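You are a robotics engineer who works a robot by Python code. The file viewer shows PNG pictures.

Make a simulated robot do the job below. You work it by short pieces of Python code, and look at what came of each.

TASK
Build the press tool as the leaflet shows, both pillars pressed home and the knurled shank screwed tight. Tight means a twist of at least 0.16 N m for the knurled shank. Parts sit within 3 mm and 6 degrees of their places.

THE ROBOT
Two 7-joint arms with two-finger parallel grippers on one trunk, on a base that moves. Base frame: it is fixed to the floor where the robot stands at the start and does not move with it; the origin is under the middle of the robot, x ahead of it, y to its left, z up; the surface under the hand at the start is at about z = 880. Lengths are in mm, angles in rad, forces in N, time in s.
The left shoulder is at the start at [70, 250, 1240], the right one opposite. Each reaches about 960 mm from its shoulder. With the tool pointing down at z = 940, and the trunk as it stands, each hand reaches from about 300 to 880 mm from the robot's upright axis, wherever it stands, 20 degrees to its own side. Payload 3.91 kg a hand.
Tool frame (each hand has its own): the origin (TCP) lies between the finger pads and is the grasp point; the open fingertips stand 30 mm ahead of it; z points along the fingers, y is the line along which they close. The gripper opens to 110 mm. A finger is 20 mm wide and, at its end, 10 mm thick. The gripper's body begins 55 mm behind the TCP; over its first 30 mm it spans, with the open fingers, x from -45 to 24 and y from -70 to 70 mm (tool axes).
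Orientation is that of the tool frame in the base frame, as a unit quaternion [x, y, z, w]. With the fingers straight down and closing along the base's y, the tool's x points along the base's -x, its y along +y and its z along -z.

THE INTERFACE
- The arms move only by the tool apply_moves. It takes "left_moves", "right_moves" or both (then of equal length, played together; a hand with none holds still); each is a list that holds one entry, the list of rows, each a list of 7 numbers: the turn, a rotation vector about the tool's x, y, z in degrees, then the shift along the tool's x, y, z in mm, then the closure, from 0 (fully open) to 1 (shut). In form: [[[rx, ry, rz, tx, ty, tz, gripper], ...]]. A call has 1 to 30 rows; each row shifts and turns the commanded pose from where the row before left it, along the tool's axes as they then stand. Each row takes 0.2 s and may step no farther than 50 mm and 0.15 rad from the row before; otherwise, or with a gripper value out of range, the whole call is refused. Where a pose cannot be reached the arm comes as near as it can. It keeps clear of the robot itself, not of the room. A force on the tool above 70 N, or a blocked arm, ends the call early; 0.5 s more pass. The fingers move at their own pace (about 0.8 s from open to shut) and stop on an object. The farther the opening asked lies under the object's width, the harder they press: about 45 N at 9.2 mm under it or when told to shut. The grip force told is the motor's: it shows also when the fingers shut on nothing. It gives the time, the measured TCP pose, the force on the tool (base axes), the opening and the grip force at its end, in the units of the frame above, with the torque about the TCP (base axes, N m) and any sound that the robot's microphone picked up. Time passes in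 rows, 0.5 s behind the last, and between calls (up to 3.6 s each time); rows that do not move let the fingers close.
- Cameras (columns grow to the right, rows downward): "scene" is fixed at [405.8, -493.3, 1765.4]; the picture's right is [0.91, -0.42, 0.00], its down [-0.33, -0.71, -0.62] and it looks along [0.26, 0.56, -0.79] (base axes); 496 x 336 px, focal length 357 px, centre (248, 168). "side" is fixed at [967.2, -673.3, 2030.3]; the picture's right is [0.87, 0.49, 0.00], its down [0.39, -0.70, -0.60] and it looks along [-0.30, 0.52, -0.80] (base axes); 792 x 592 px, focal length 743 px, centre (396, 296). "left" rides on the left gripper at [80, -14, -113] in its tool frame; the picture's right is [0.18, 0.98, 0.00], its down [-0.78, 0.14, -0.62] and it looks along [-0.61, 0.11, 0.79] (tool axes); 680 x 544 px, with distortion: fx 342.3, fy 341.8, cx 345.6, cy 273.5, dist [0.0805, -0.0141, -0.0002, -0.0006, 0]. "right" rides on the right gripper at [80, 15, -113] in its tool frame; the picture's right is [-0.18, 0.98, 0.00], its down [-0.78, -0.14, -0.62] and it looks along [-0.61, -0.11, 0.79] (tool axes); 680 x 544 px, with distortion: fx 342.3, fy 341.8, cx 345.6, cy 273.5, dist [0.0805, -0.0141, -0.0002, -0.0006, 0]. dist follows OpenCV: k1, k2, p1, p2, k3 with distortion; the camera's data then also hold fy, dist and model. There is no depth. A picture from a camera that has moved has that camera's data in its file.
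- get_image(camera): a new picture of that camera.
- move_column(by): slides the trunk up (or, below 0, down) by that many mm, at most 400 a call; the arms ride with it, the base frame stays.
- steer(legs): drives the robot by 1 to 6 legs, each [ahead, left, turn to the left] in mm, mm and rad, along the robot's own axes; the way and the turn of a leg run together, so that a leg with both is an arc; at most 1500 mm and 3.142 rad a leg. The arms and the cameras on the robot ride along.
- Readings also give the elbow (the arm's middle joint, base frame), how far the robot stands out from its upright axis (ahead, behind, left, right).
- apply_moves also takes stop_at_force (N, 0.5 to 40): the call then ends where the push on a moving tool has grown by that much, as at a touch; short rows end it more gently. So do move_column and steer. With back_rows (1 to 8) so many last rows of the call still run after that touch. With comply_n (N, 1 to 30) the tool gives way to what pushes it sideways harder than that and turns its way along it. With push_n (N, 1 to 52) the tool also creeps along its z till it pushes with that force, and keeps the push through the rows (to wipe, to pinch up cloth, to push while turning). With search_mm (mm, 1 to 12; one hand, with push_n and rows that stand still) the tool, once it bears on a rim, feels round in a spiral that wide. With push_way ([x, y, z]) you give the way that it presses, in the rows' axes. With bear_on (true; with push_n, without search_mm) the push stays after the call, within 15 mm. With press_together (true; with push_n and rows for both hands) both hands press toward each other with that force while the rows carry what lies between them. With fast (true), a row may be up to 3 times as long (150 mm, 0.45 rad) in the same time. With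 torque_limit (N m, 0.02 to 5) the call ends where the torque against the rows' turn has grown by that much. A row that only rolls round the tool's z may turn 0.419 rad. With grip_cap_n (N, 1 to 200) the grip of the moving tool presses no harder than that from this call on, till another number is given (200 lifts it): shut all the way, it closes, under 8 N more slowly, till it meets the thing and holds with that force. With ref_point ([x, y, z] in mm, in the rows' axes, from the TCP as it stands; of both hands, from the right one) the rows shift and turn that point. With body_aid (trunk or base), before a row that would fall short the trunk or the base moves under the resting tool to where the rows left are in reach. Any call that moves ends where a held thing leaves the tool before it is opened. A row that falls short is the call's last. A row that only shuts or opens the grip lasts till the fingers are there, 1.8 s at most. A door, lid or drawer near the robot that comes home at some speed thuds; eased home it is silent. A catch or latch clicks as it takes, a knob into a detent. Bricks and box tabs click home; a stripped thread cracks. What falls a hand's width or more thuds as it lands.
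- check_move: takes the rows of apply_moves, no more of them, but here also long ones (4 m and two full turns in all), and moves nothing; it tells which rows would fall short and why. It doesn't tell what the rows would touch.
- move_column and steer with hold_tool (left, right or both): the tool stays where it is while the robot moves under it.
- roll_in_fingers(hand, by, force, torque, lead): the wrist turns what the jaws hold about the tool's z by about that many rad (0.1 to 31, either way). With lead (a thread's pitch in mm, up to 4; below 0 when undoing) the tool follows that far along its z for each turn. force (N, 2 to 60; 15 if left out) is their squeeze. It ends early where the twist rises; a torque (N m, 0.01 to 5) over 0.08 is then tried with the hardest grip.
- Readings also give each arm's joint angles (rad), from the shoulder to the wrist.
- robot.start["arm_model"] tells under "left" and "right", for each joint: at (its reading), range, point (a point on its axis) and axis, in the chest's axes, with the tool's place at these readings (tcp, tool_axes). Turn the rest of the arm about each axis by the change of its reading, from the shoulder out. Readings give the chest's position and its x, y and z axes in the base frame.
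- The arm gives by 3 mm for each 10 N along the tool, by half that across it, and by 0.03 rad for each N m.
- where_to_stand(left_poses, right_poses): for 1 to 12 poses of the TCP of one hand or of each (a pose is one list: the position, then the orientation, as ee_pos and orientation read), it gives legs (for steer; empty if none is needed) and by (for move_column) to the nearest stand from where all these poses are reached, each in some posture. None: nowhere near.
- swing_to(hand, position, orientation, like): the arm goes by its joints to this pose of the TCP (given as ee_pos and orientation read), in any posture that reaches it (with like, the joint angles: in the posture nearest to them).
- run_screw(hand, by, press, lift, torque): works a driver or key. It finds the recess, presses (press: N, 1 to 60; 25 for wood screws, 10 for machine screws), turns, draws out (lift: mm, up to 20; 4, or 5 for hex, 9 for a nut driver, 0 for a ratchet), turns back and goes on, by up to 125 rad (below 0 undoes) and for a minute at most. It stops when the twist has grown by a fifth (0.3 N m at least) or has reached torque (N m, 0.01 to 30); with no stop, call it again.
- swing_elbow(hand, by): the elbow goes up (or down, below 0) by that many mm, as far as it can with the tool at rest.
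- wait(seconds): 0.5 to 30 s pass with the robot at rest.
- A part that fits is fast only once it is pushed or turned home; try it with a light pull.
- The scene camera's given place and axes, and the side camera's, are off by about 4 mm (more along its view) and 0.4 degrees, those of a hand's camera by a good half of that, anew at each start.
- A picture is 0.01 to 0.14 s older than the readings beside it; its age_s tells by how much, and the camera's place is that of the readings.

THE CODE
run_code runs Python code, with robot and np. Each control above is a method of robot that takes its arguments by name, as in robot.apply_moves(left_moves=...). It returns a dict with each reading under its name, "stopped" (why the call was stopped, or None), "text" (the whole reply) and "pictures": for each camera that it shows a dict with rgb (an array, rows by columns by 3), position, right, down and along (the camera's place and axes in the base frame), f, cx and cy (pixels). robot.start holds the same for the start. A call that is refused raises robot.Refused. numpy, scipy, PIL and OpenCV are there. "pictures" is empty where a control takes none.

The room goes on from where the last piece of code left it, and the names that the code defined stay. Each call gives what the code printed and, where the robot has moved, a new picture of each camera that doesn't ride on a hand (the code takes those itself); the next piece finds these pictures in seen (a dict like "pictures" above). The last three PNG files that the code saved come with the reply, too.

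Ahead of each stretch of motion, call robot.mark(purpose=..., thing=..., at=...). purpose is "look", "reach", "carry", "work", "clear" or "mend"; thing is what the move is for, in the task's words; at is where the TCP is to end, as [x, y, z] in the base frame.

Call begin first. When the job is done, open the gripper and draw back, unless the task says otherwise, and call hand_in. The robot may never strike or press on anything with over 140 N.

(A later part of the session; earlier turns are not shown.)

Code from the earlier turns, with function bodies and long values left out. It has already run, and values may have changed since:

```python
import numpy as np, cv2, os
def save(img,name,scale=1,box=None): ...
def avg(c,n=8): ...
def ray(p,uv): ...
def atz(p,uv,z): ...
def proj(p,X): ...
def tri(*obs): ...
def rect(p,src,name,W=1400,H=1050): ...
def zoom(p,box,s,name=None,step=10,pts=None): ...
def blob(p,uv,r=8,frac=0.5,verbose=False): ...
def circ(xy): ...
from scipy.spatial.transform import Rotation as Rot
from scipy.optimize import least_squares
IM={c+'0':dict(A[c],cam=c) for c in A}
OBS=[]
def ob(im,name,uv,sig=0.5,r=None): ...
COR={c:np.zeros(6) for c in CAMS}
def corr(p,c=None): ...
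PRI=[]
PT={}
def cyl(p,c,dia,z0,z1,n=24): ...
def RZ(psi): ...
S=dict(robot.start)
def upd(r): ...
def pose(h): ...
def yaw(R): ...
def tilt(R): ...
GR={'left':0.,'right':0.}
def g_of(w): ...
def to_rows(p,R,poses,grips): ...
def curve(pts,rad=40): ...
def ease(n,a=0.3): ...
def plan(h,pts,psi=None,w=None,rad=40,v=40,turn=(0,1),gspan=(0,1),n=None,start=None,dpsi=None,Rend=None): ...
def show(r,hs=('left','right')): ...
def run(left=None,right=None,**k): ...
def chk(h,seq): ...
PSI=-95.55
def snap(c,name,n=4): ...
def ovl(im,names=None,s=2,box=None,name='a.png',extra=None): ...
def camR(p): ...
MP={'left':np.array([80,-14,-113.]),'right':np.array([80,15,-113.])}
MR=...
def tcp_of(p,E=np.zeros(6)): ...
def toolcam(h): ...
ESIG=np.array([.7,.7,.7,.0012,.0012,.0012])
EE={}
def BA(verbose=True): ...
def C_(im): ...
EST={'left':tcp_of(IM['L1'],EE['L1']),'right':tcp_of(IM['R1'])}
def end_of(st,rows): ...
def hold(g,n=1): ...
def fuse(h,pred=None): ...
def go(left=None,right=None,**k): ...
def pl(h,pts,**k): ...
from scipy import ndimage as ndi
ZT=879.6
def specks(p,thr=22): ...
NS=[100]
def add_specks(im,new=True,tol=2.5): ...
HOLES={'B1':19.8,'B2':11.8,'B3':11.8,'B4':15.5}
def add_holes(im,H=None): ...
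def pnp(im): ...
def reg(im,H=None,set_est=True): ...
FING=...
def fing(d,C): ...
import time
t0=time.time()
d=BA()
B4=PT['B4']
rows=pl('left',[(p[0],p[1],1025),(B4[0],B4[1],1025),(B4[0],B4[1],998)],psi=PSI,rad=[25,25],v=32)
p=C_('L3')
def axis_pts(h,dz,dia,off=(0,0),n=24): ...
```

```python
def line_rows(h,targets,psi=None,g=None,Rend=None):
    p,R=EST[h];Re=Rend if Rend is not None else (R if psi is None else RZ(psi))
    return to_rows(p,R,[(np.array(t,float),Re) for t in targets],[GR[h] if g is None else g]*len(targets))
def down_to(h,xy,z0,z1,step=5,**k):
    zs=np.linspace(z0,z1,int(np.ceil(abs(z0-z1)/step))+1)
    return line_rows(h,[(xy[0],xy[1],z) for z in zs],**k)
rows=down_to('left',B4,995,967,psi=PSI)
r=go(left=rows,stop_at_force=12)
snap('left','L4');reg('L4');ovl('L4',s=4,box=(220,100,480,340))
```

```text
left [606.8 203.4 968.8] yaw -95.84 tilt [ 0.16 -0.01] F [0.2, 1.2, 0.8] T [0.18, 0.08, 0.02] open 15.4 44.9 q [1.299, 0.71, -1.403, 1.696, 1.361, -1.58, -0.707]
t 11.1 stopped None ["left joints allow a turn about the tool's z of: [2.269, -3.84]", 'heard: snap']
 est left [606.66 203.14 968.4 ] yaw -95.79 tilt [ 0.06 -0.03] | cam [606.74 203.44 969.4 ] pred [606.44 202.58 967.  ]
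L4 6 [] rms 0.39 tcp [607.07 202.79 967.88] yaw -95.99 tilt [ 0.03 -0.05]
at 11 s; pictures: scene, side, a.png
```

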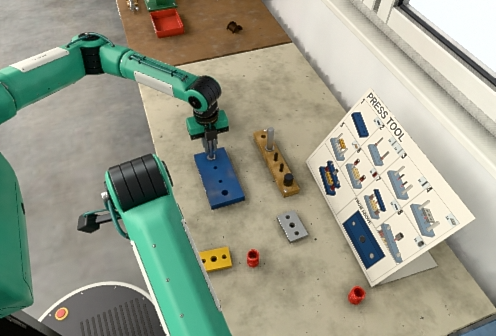

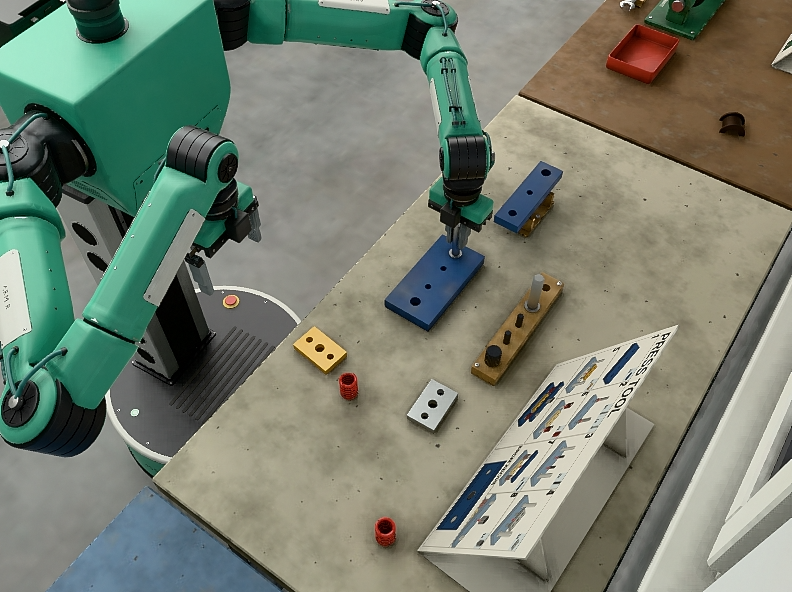

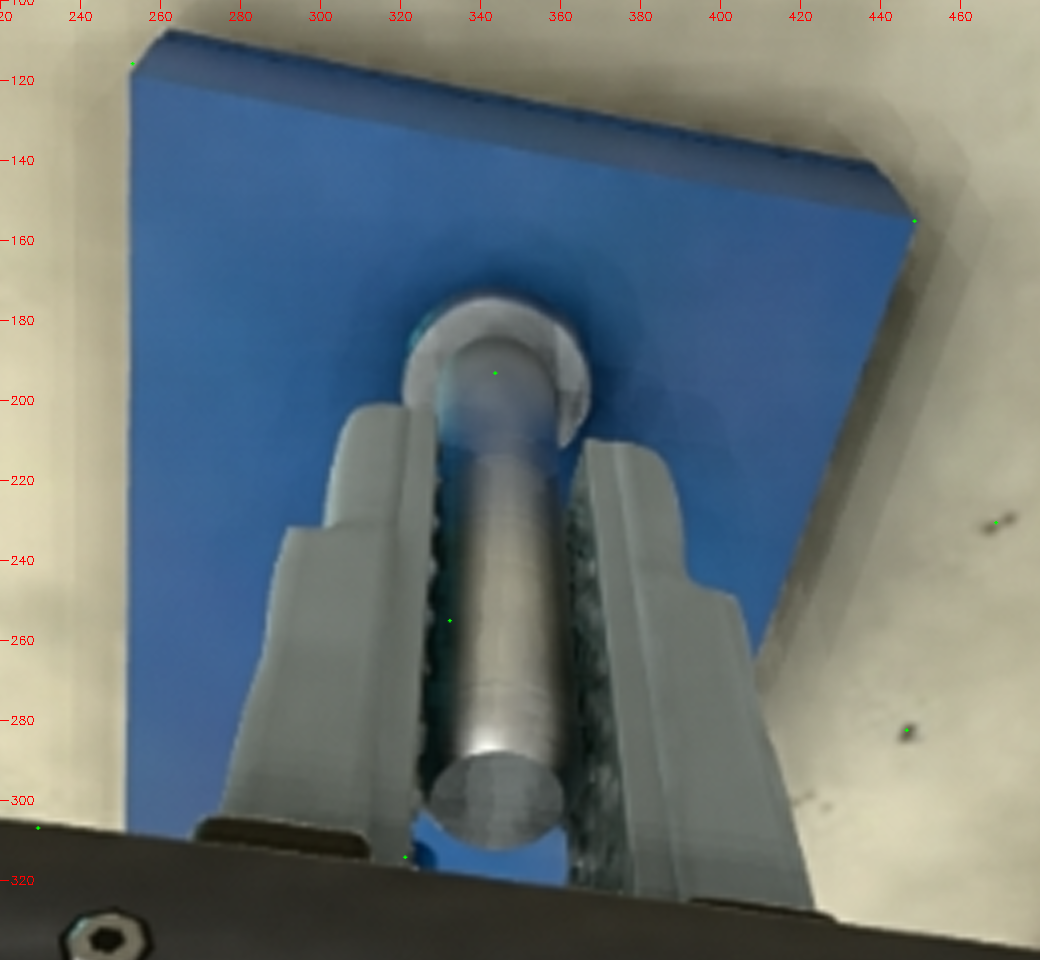

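```python
robot.mark(purpose='work',thing='thin pillar',at=[B4[0],B4[1],967])
r=go(left=hold(1,5),push_n=30)
print(r['text'])
snap('left','L5');reg('L5',set_est=False);ovl('L5',s=4,box=(220,100,480,340))
```

```text
left [606.8 203.4 968.8] yaw -95.84 tilt [ 0.16 -0.01] F [-2.9, 5.4, 29.4] T [0.17, 0.38, -0.02] open 15.4 45.1 q [1.295, 0.705, -1.401, 1.682, 1.36, -1.58, -0.714]
t 12.2 stopped None ['left_mean force: [-0.47, 3.95, 20.85]', 'right_mean force: [0.02, -0.02, 0.05]', "left joints allow a turn about the tool's z of: [2.269, -3.84]"]
 est left [606.82 203.4  969.08] yaw -95.91 tilt [ 0.12 -0.02] | cam [606.84 203.4  969.36] pred None
t: 12.2
left_ee_pos: [606.8, 203.4, 968.8]
left_orientation: [0.742, 0.67, 0.001, 0.001]
left_ft_force: [-2.9, 5.4, 29.4]
left_mean force: [-0.47, 3.95, 20.85]
left_torque: [0.17, 0.38, -0.02]
left_opening: 15.4
left_finger_force: 45.1
left_joint angles: [1.295, 0.705, -1.401, 1.682, 1.36, -1.58, -0.714]
left_elbow: [378.0, 493.8, 1159.4]
right_ee_pos: [388.5, -167.5, 1166.5]
right_orientation: [0.0, 1.0, 0.0, 0.0]
right_ft_force: [-0.2, 0.2, 0.6]
right_mean force: [0.02, -0.02, 0.05]
right_torque: [-0.01, 0.04, 0.02]
right_opening: 110.0
right_finger_force: 0.0
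right_joint angles: [1.407, 0.731, -1.002, 2.316, -1.34, 1.99, -1.543]
right_elbow: [376.5, -503.7, 1201.8]
left joints allow a turn about the tool's z of: [2.269, -3.84]
trunk travel left (down, up): [-675.0, 265.0]
robot x, y, heading: [-1.0, 2.5, 0.004]
stands out: [665.0, 290.0, 572.0, 587.0]
chest position: [1.3, 0.6, 1242.8]
chest axes: [[1.0, 0.0001, -0.001], [-0.0001, 1.0, 0.0002], [0.001, -0.0002, 1.0]]
L5 7 [] rms 0.35 tcp [607.06 202.72 967.84] yaw -95.98 tilt [ 0.06 -0.02]
at 12 s; pictures: scene, side, a.png
```

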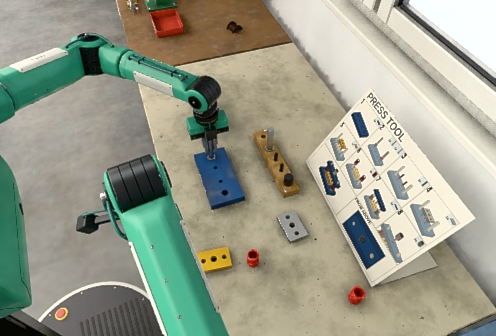

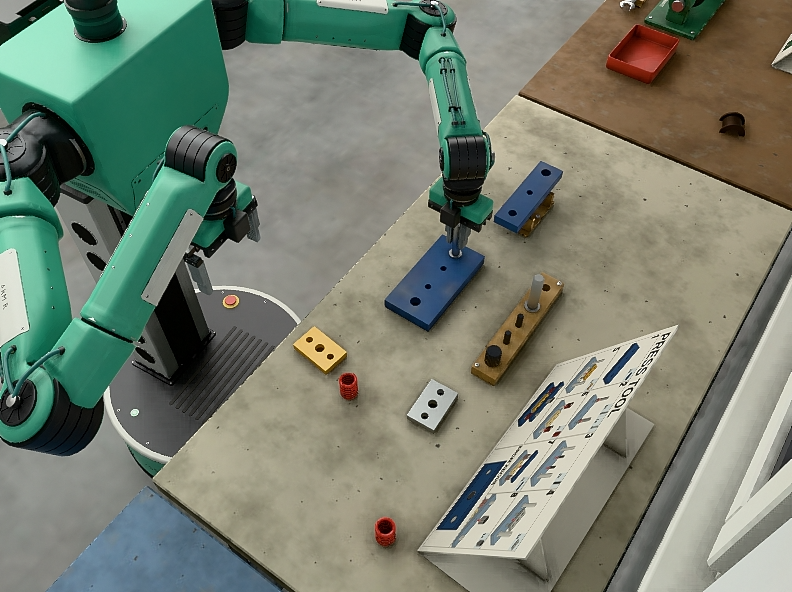

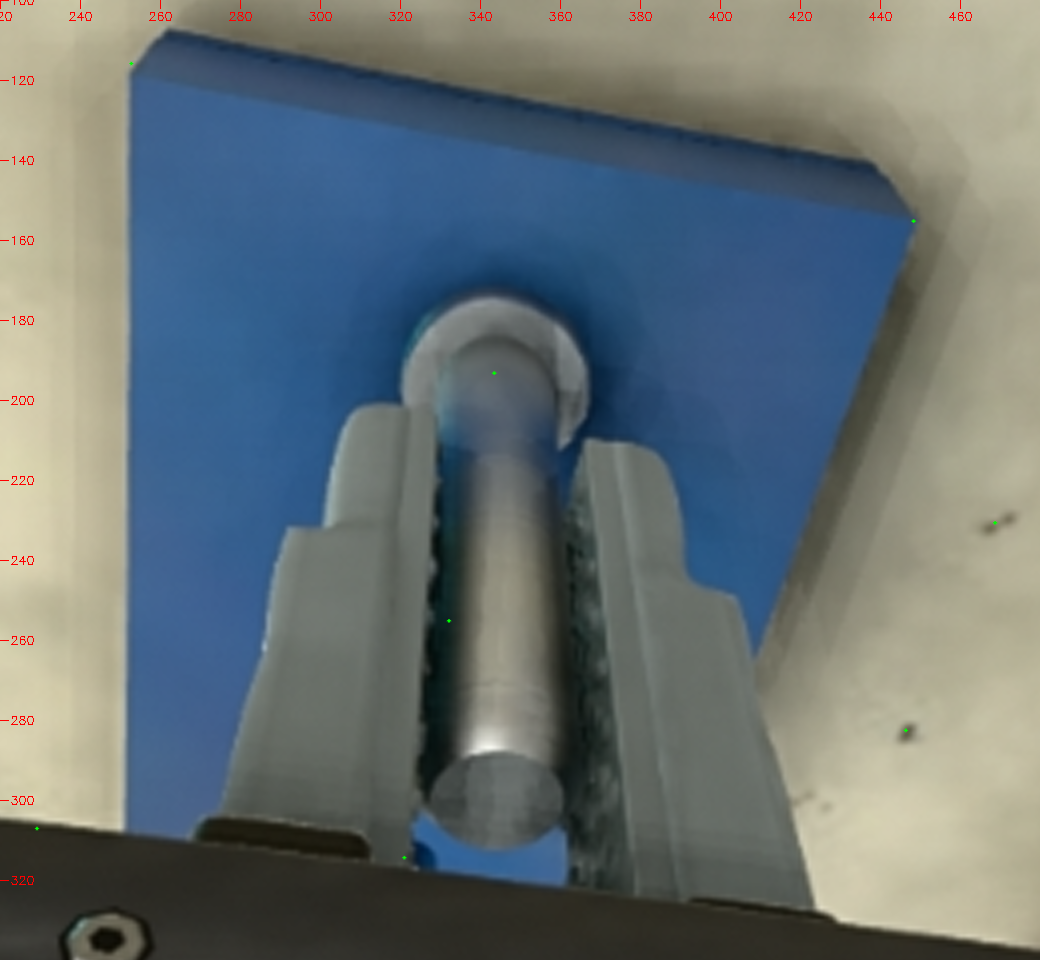

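```python
r=go(left=[[0,0,0,0,0,-2,1]]+hold(1,2))
snap('left','L6');reg('L6',set_est=False)
```

```text
left [606.8 203.3 968.8] yaw -95.84 tilt [ 0.16 -0.01] F [-4.4, 5.5, 25.4] T [0.26, 0.35, -0.02] open 15.4 44.9 q [1.293, 0.705, -1.4, 1.682, 1.358, -1.581, -0.716]
t 12.9 stopped None ['left_mean force: [-3.95, 4.65, 23.98]', 'right_mean force: [-0.15, -0.43, -0.02]', "left joints allow a turn about the tool's z of: [2.269, -3.84]"]
 est left [606.82 203.35 969.74] yaw -95.91 tilt [ 0.1  -0.02] | cam [606.85 203.34 969.33] pred [606.81 203.4  971.08]
L6 7 [] rms 0.35 tcp [607.11 202.7  967.85] yaw -95.99 tilt [ 0.03 -0.  ]
at 13 s; pictures: scene, side
```

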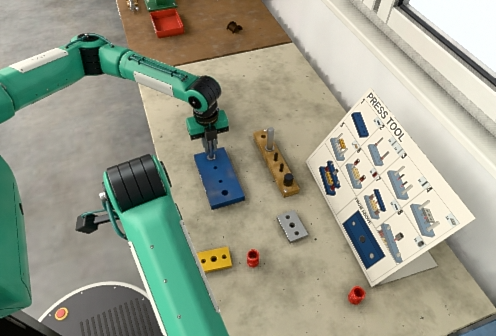

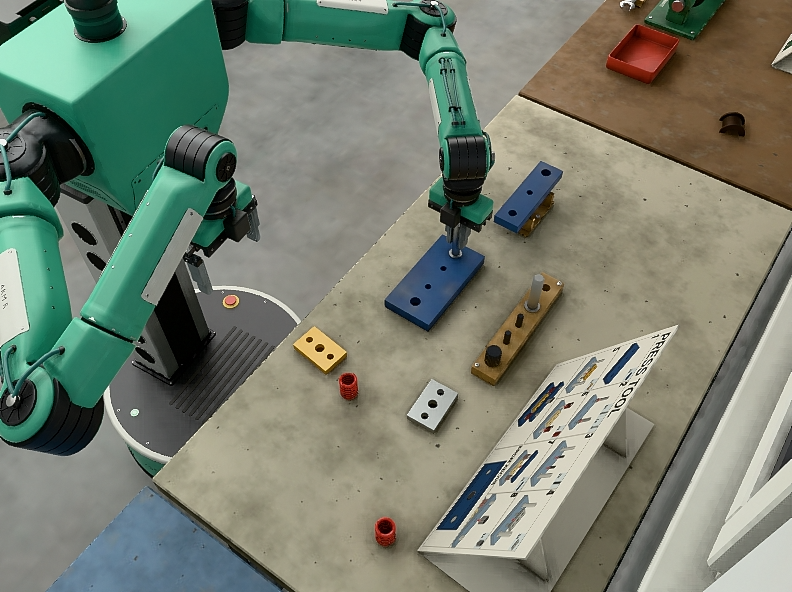

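```python
r=go(left=[[0,0,0,0,0,-5,1],[0,0,0,0,0,-4.7,1]]+hold(1,3))
snap('left','L6');reg('L6',set_est=False)
```

```text
left [606.9 203.3 968.8] yaw -95.84 tilt [ 0.16 -0.01] F [-2.5, 3.2, 3.6] T [0.13, 0.14, -0.01] open 15.4 45.0 q [1.293, 0.707, -1.398, 1.693, 1.358, -1.585, -0.709]
t 14.0 stopped None ['left_mean force: [-2.92, 3.05, 4.78]', 'right_mean force: [0.05, 0.09, -0.24]', "left joints allow a turn about the tool's z of: [2.269, -3.84]"]
 est left [606.88 203.3  969.07] yaw -95.92 tilt [ 0.08 -0.02] | cam [606.86 203.31 969.35] pred [606.8  203.35 979.44]
L6 7 [] rms 0.35 tcp [607.14 202.7  967.84] yaw -96.01 tilt [ 0.   -0.02]
at 14 s; pictures: scene, side
```

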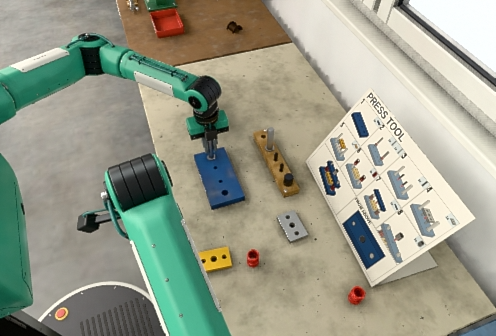

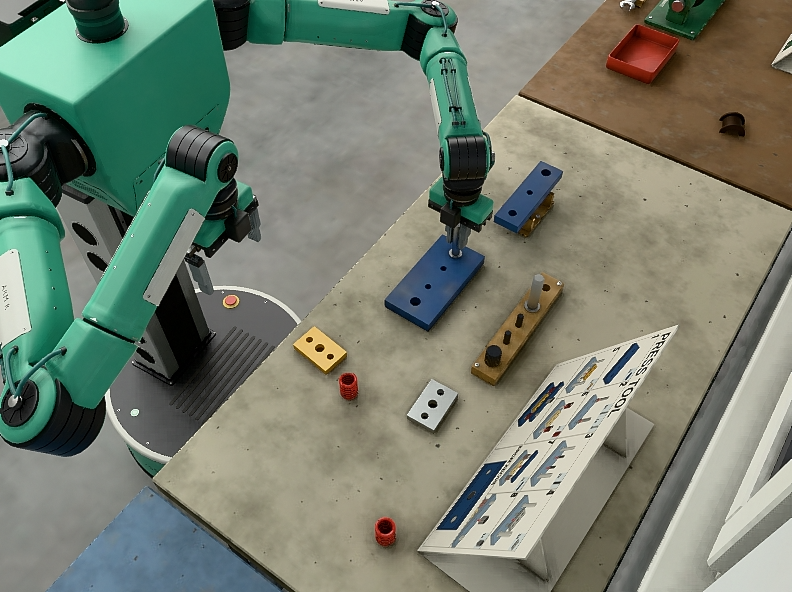

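```python
r=go(left=[[0,0,0,0,0,-5,1]]+hold(1,3))
snap('left','L6');reg('L6',set_est=False)
```

```text
left [606.9 203.4 968.8] yaw -95.84 tilt [0. 0.] F [-2.0, 1.1, -6.9] T [0.12, 0.09, -0.01] open 15.4 44.9 q [1.295, 0.709, -1.396, 1.696, 1.358, -1.585, -0.707]
t 14.9 stopped None ['left_mean force: [-2.21, 1.77, -6.53]', 'right_mean force: [0.35, 0.0, -0.02]', "left joints allow a turn about the tool's z of: [2.269, -3.84]"]
 est left [606.91 203.39 969.08] yaw -95.92 tilt [-0.01 -0.03] | cam [606.92 203.37 969.37] pred [606.87 203.31 974.07]
L6 7 [] rms 0.36 tcp [607.16 202.7  967.85] yaw -96.01 tilt [-0.02 -0.03]
at 15 s; pictures: scene, side
```

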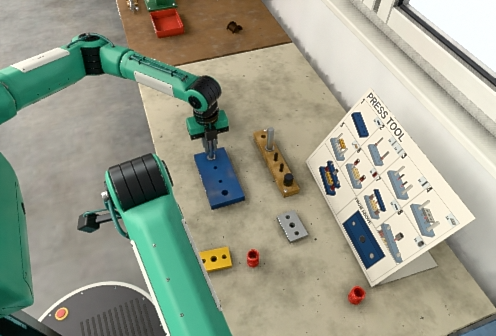

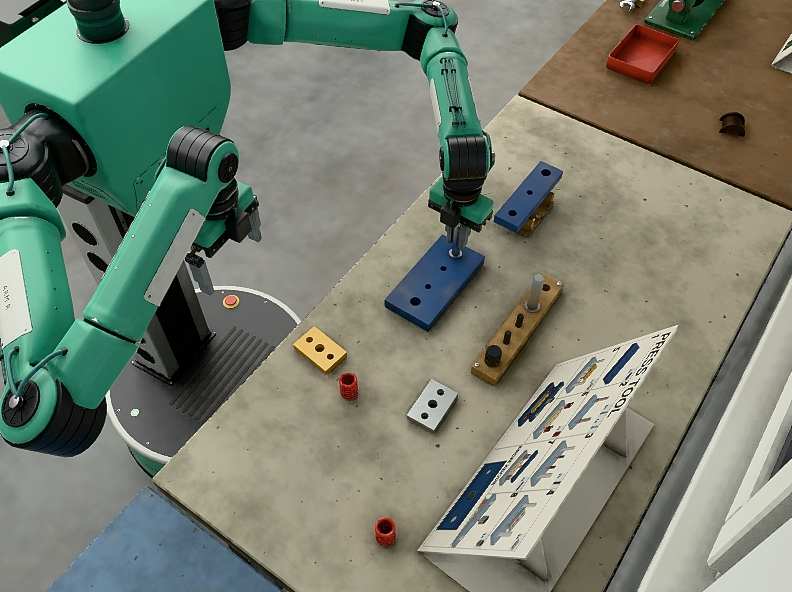

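```python
robot.mark(purpose='clear',thing='thin pillar',at=[606.5,202.6,1035])
EST['left']=(np.array([607.3,202.4,971.]),RZ(-95.55))
r=run(left=hold(g_of(34)))
P1=PT['P1']
robot.mark(purpose='reach',thing='thick pillar',at=[P1[0],P1[1],968])
rows=pl('left',[(607.3,202.4,1058),(P1[0],P1[1],1058),(P1[0],P1[1],968)],psi=PSI,w=36,rad=28,v=36)
r=go(left=rows)
snap('left','L7');reg('L7');ovl('L7')
```

```text
left [606.4 202.  969.8] yaw -96.00 tilt [0. 0.] F [0.3, -0.6, 0.5] T [-0.01, 0.02, 0.0] open 34.4 0.1 q [1.293, 0.709, -1.396, 1.695, 1.36, -1.587, -0.709]
t 16.4 stopped None ['left_mean force: [0.24, 0.16, -1.08]', 'right_mean force: [0.32, 0.48, -0.15]', "left joints allow a turn about the tool's z of: [2.269, -3.84]"]
left [787.  157.8 970. ] yaw -96.00 tilt [ 0.07 -0.25] F [0.7, -0.2, 0.3] T [0.0, -0.04, -0.01] open 35.2 0.1 q [1.401, 0.262, -1.407, 0.82, 1.37, -1.538, -1.127]
t 19.3 stopped None ["left joints allow a turn about the tool's z of: [1.745, -4.189]"]
 est left [788.23 158.64 968.78] yaw -95.82 tilt [ 0.04 -0.14] | cam [789.59 158.25 968.34] pred [788.11 159.86 968.  ]
L7 6 ['B1'] rms 0.10 tcp [788.31 157.83 967.72] yaw -95.97 tilt [ 0.06 -0.17]
at 19 s; pictures: scene, side, a.png
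```

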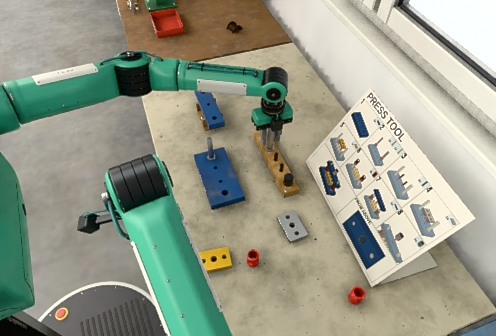

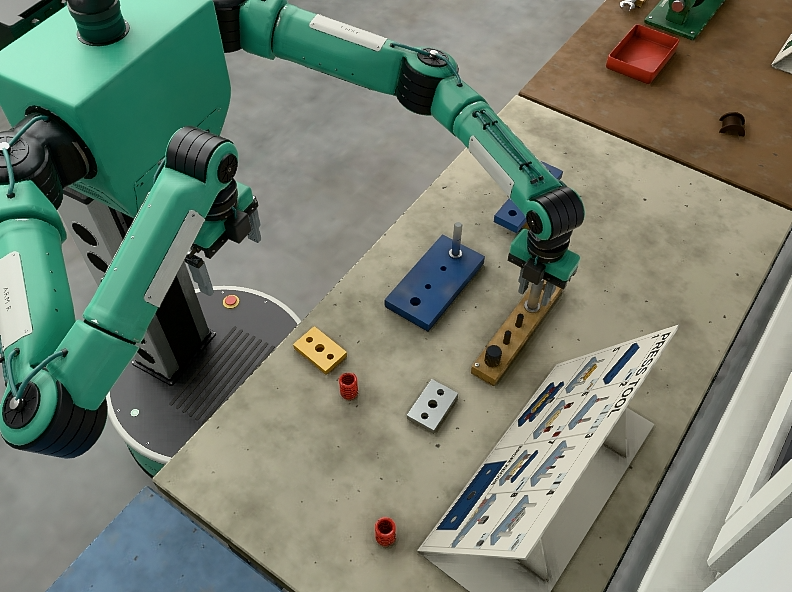

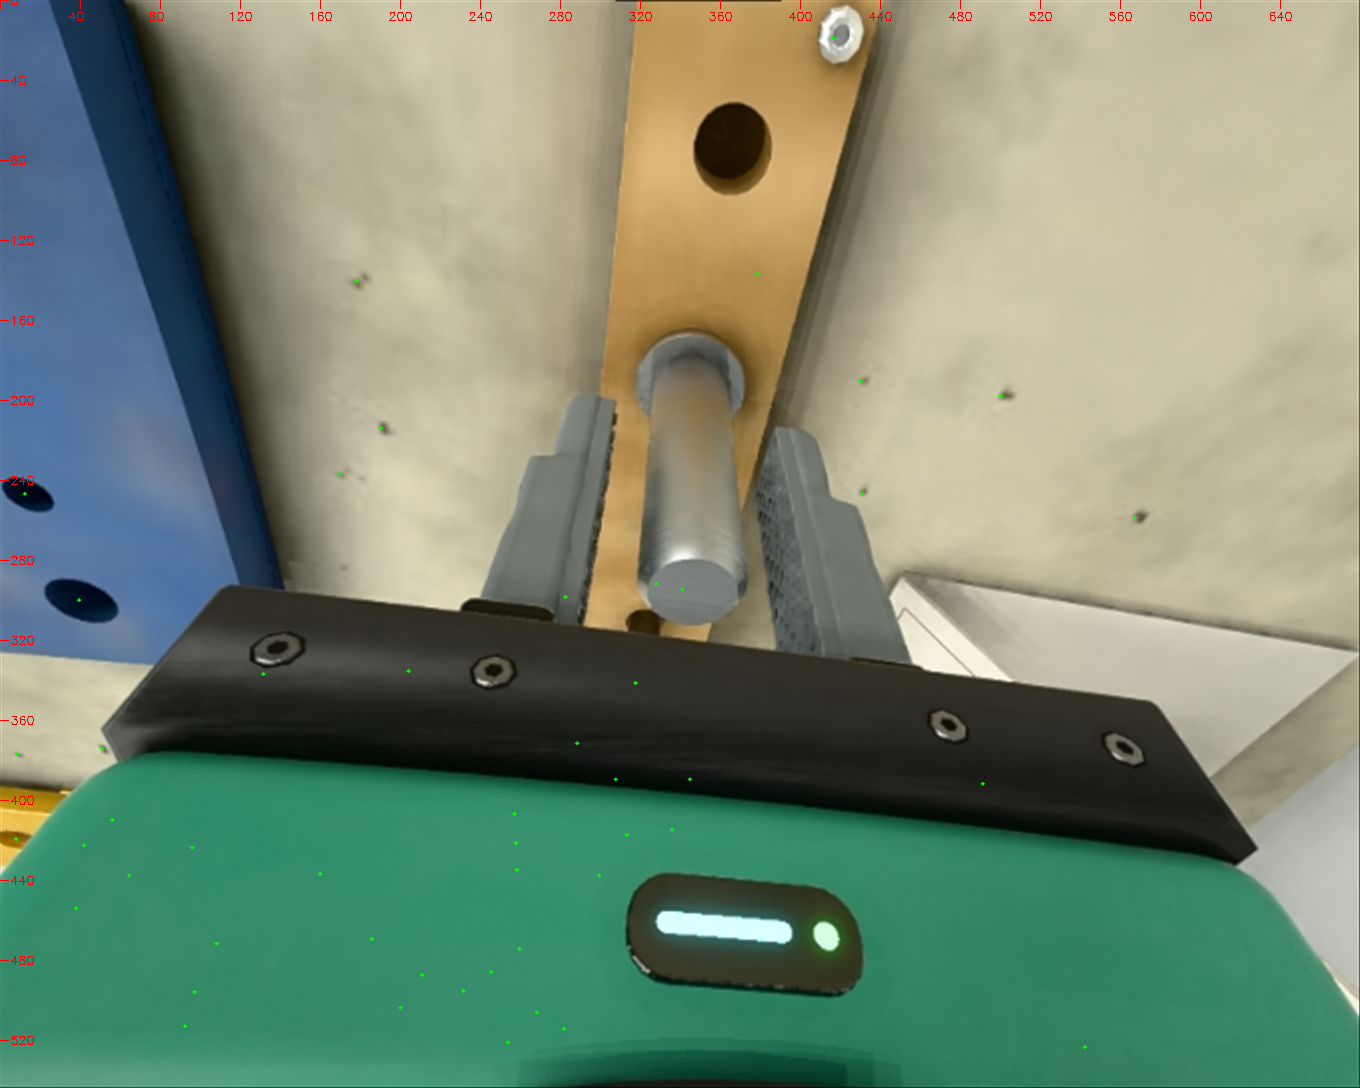

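```python
def ovl(im,names=None,s=2,box=None,name='a.png',extra=None):
    p=C_(im);H,W=p['rgb'].shape[:2];box=box or (0,0,W,H)
    names=list(PT) if names is None else names
    uv=[proj(p,PT[n]) for n in names if (PT[n]-p['position'])@p['along']>30]
    uv=[u for u in uv if np.abs(u).max()<2000]
    if extra is not None: uv+=list(extra)
    return zoom(p,box,s,name,step=20 if s>3 else 40,pts=uv)
ob('L7','P1',(346.3,295.7));ob('L7','sc2',(420.3,16.7));ob('L2','P2',(344.3,299.8));ob('L2','sc2',(385.7,159.3))
d=BA()
for n in ['B1','B2','B3','B4','P1','P2','D1','D2','shank','t1']: print(n,d[n])
EST['left']=tcp_of(IM['L7'],EE['L7']);print(EST['left'][0])
p=C_('L7')
ovl('L7',[],6,(280,30,420,330),'a.png',np.vstack([cyl(p,PT['P1'],15.5,PT['P1'][2],PT['P1'][2]),cyl(p,PT['P1'],30,907,907),cyl(p,PT['P2'],16,903.3,903.3)]));
```

```text
cost 31.988656141323162 big [('right0', 'P1', array([-0.3,  1.5]))]
scene [-0.8  0.5  3.4] [-0.17  0.14  0.02]
side [ 1.   1.4 -0.6] [-0.25  0.02 -0.03]
left [-0.7 -0.6 -1. ] [0.03 0.22 0.01]
right [ 2.3 -0.4 -1. ] [ 0.02 -0.13  0.05]
B1 [593.04  62.93 903.27]
B2 [597.25 106.   903.31]
B3 [602.56 159.75 903.32]
B4 [606.66 202.56 903.24]
P1 [788.66 159.83 991.17]
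P2 [793.98 214.39 991.32]
D1 [779.19  65.1  932.06]
D2 [783.93 109.56 932.7 ]
shank [773.67  15.26 935.27]
t1 [691.94 123.68 879.5 ]
[788.35 158.17 968.3 ]
at 19 s; pictures: a.png
```

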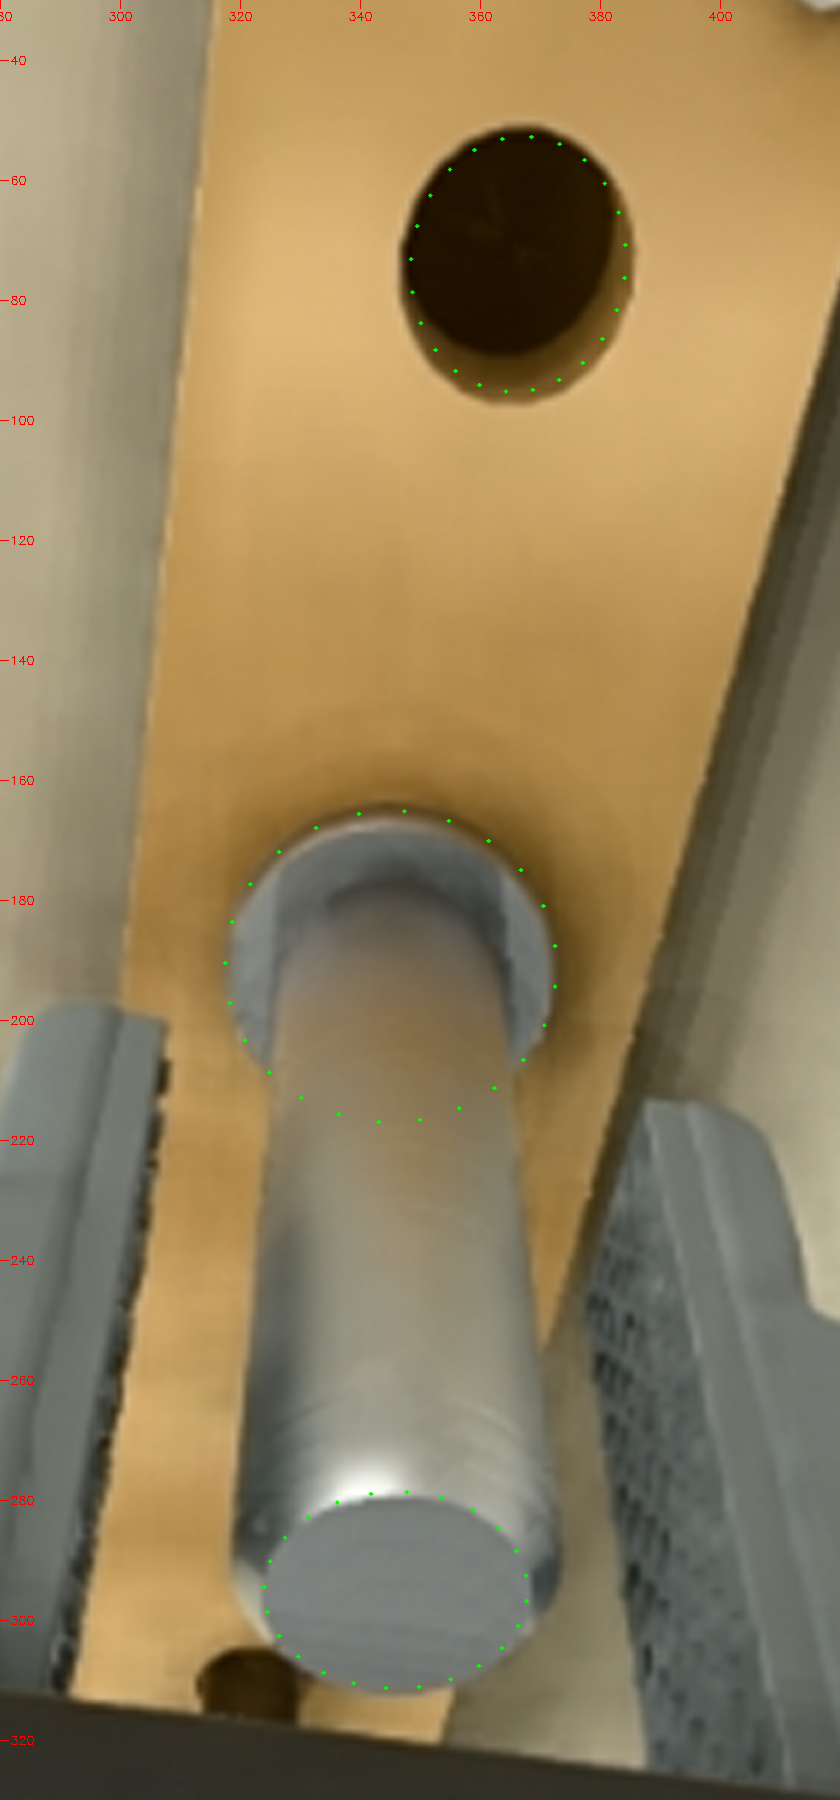

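```python
P1=PT['P1'].copy();B1=PT['B1'].copy()
rows=line_rows('left',[(P1[0],P1[1]-0.1,968)],psi=PSI,g=g_of(27))+hold(1)
r=go(left=rows)
snap('left','L8');reg('L8')
t,R=EST['left'];print('pillar in tool',R.inv().apply(P1-t),R.inv().apply(np.r_[P1[:2],903]-t))
if 17<S['left_opening']<22:
    robot.mark(purpose='carry',thing='thick pillar',at=[B1[0],B1[1],968])
    off=R.inv().apply(np.r_[P1[:2],890]-t)
    tg=B1[:2]-RZ(PSI).apply(off)[:2]
    rows=pl('left',[(t[0],t[1],1025),(tg[0],tg[1],1025),(tg[0],tg[1],998)],psi=PSI,rad=[25,25],v=32)
    r=go(left=rows)
    snap('left','L9');reg('L9');p=C_('L9')
    ovl('L9',[],6,(290,130,410,330),'a.png',np.vstack([cyl(p,B1,19.8,B1[2],B1[2]),proj(p,axis_pts('left',61,29.5,off)),proj(p,axis_pts('left',-23.3,15.5,off))]))
```

```text
left [788.4 159.8 968.5] yaw -95.43 tilt [-0.01 -0.16] F [-0.6, -1.1, 0.3] T [-0.03, 0.03, 0.05] open 19.8 44.6 q [1.4, 0.264, -1.405, 0.819, 1.37, -1.539, -1.122]
t 19.9 stopped None ["left joints allow a turn about the tool's z of: [1.745, -4.189]"]
 est left [788.25 159.98 968.67] yaw -95.51 tilt [ 0.01 -0.1 ] | cam [787.68 160.42 969.52] pred [788.66 159.73 968.  ]
L8 9 ['B1'] rms 0.45 tcp [788.63 159.59 968.58] yaw -95.47 tilt [ 0.04 -0.17]
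pillar in tool [  0.18   0.03 -22.59] [ 0.43 -0.05 65.58]
left [592.   61.8 997.7] yaw -95.43 tilt [-0.08  0.08] F [0.2, 0.9, -3.4] T [-0.02, 0.01, -0.02] open 19.8 44.9 q [1.353, 0.428, -1.405, 1.649, 1.375, -1.66, -0.469]
t 22.9 stopped None ["left joints allow a turn about the tool's z of: [2.443, -3.491]"]
 est left [592.64  62.31 997.48] yaw -95.49 tilt [-0.08  0.09] | cam [592.87  62.67 996.74] pred [593.06  62.46 998.  ]
L9 10 ['B2'] rms 0.37 tcp [592.48  62.82 997.82] yaw -95.43 tilt [-0.11  0.14]
at 23 s; pictures: scene, side, a.png
```

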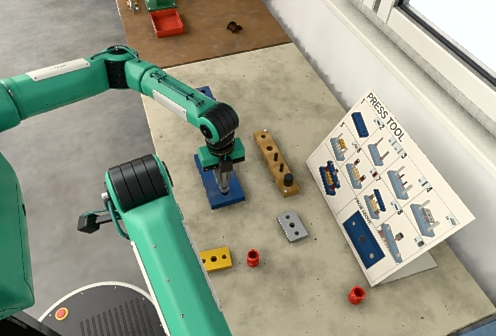

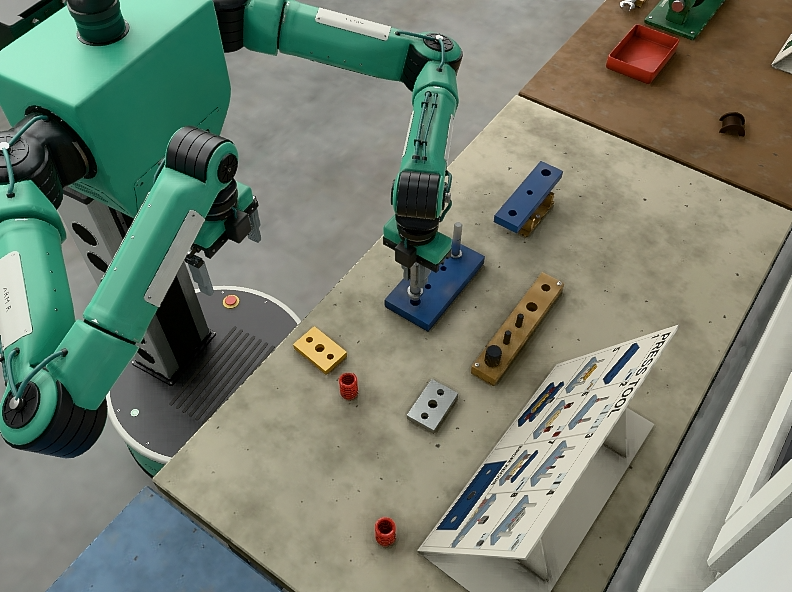

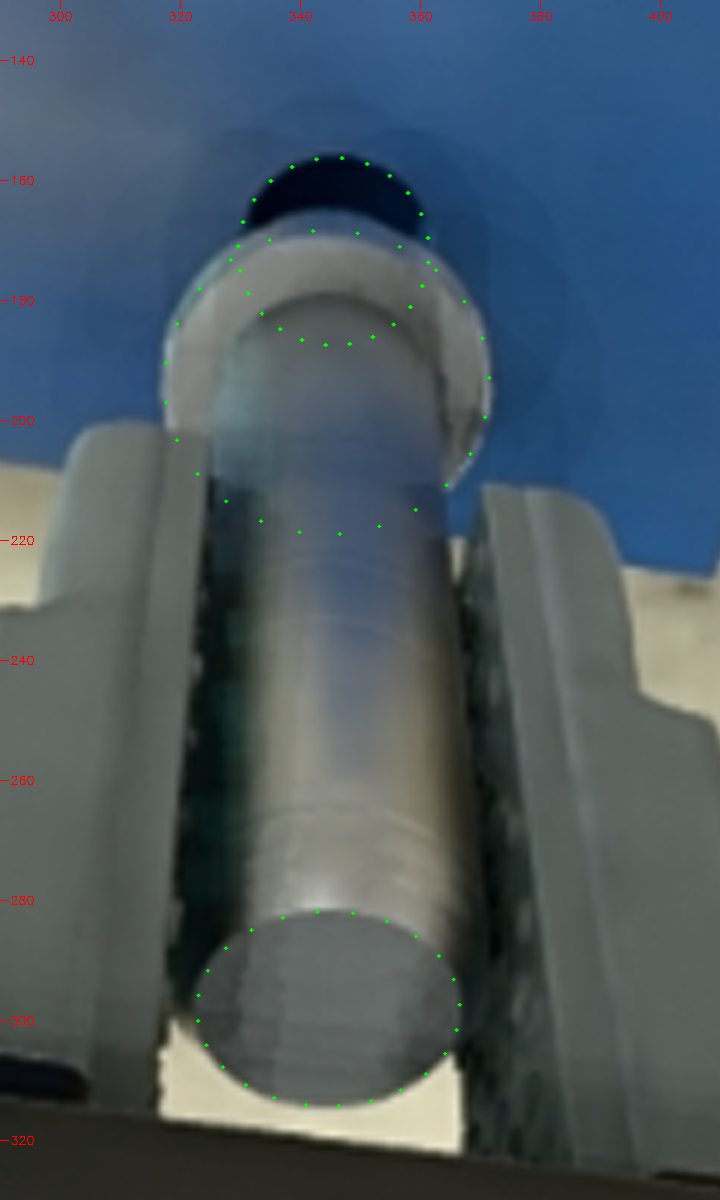

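```python
tg=B1[:2]-np.array([0,0.15])
r=go(left=down_to('left',tg,995,967,psi=PSI),stop_at_force=12)
snap('left','L10');reg('L10',set_est=False)
z=tcp_of(IM['L10'],EE['L10'])[0][2]
if z<969.8 and not r['stopped']:
    robot.mark(purpose='work',thing='thick pillar',at=[B1[0],B1[1],967])
    r=go(left=[[0,0,0,0,0,4,1]]*3+hold(1,2))
    snap('left','L11');reg('L11',set_est=False)
    r=go(left=[[0,0,0,0,0,-5.5,1]]*3+hold(1,3))
    snap('left','L12');reg('L12',set_est=False)
    ovl('L12',s=4,box=(220,100,480,340))
```

```text
left [593.   63.6 968.7] yaw -95.51 tilt [-0.08 -0.08] F [-0.6, 1.3, 3.0] T [-0.06, 0.02, 0.03] open 19.8 44.9 q [1.312, 0.426, -1.422, 1.632, 1.337, -1.621, -0.483]
t 24.7 stopped None ["left joints allow a turn about the tool's z of: [2.443, -3.665]", 'heard: snap']
 est left [593.42  63.37 968.14] yaw -95.52 tilt [-0.06 -0.01] | cam [594.22  63.73 968.72] pred [593.04  62.78 967.  ]
L10 11 ['B2'] rms 0.39 tcp [593.37  63.06 969.12] yaw -95.45 tilt [-0.07  0.03]
left [593.   63.6 968.7] yaw -95.51 tilt [0. 0.] F [-3.0, 3.4, 29.5] T [0.06, 0.24, -0.02] open 19.8 44.5 q [1.309, 0.422, -1.422, 1.621, 1.333, -1.621, -0.49]
t 25.7 stopped None ['left_mean force: [-2.0, 3.55, 28.41]', 'right_mean force: [0.29, 0.18, -0.19]', "left joints allow a turn about the tool's z of: [2.443, -3.665]"]
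 est left [593.62  63.67 968.71] yaw -95.50 tilt [-0.01  0.03] | cam [594.23  63.74 968.71] pred [593.41  63.37 956.14]
L11 11 ['B2'] rms 0.39 tcp [593.34  63.04 969.08] yaw -95.44 tilt [-0.    0.03]
left [593.   63.6 968.7] yaw -95.51 tilt [-0.08 -0.08] F [-1.9, -1.4, -8.7] T [-0.12, -0.07, -0.04] open 19.8 44.7 q [1.311, 0.428, -1.419, 1.637, 1.333, -1.625, -0.482]
t 27.0 stopped None ['left_mean force: [-1.77, 0.32, -7.93]', 'right_mean force: [-0.11, -0.37, -0.33]', "left joints allow a turn about the tool's z of: [2.443, -3.665]"]
 est left [593.63  63.66 968.71] yaw -95.50 tilt [-0.07 -0.02] | cam [594.26  63.72 968.73] pred [593.62  63.66 985.21]
L12 10 ['B2'] rms 0.40 tcp [593.42  63.06 969.11] yaw -95.45 tilt [-0.05  0.02]
at 27 s; pictures: scene, side, a.png
```

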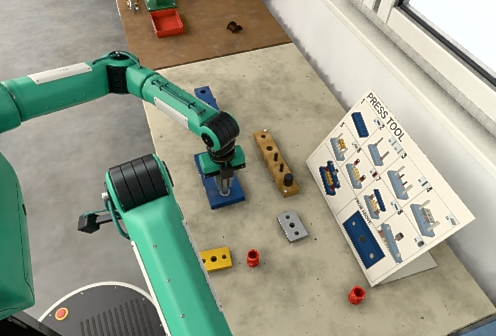

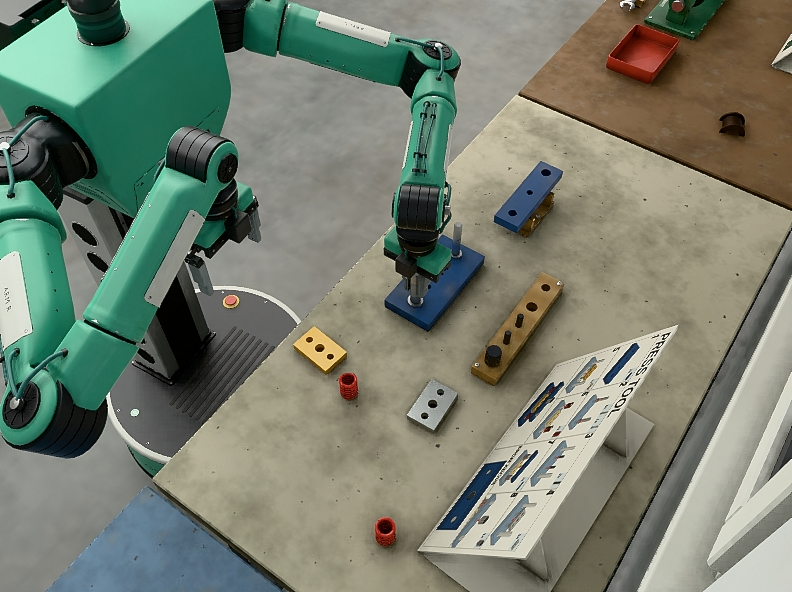

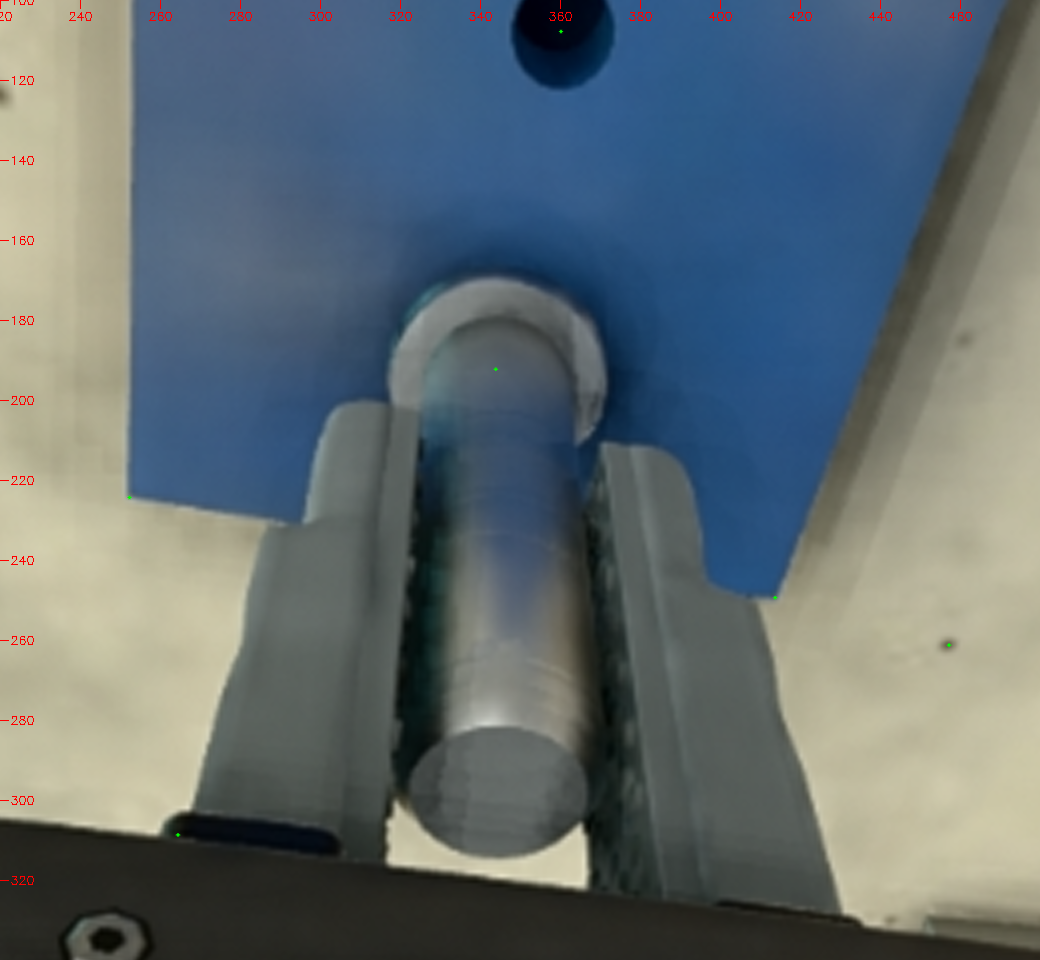

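```python
robot.mark(purpose='clear',thing='thick pillar',at=[593,63,1035])
r=go(left=hold(g_of(34)))
D2=PT['D2'].copy();t=EST['left'][0]
robot.mark(purpose='reach',thing='first dowel',at=[D2[0],D2[1],947])
rows=pl('left',[(t[0],t[1],1056),(D2[0]-10,D2[1],1040),(D2[0],D2[1],985),(D2[0],D2[1],947)],psi=PSI,w=28,rad=[28,60,15],v=36)
r=go(left=rows)
snap('left','L13');reg('L13',{'B2':11.8,'B3':11.8});p=C_('L13')
ovl('L13',['D1','D2','shank'],6,(270,130,430,330),'a.png',np.vstack([cyl(p,D2,10,903.3,D2[2],12)]));ovl('L13',name='b.png');
```

```text
left [593.4  63.5 969.2] yaw -95.43 tilt [-0.08 -0.08] F [-0.1, -0.9, -0.1] T [0.0, -0.01, -0.05] open 33.4 0.0 q [1.309, 0.426, -1.419, 1.632, 1.333, -1.625, -0.483]
t 28.4 stopped None ['left_mean force: [-0.69, -0.08, -0.97]', 'right_mean force: [-0.02, 0.16, 0.0]', "left joints allow a turn about the tool's z of: [2.443, -3.665]"]
 est left [593.89  63.59 969.02] yaw -95.47 tilt [-0.08 -0.02] | cam [594.63  63.61 969.13] pred [593.63  63.66 968.71]
left [784.6 108.8 951.1] yaw -95.35 tilt [ 0.39 -0.26] F [-0.4, -0.2, -0.2] T [0.0, 0.0, -0.04] open 29.0 0.0 q [1.375, 0.173, -1.407, 0.777, 1.34, -1.511, -1.072]
t 31.5 stopped None ["left joints allow a turn about the tool's z of: [1.92, -4.189]"]
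 est left [784.51 109.4  950.58] yaw -95.40 tilt [ 0.27 -0.22] | cam [784.42 109.99 950.06] pred [783.93 109.56 947.  ]
L13 8 [] rms 0.62 tcp [784.6  108.39 949.74] yaw -95.46 tilt [ 0.24 -0.16]
at 31 s; pictures: scene, side, a.png, b.png
```

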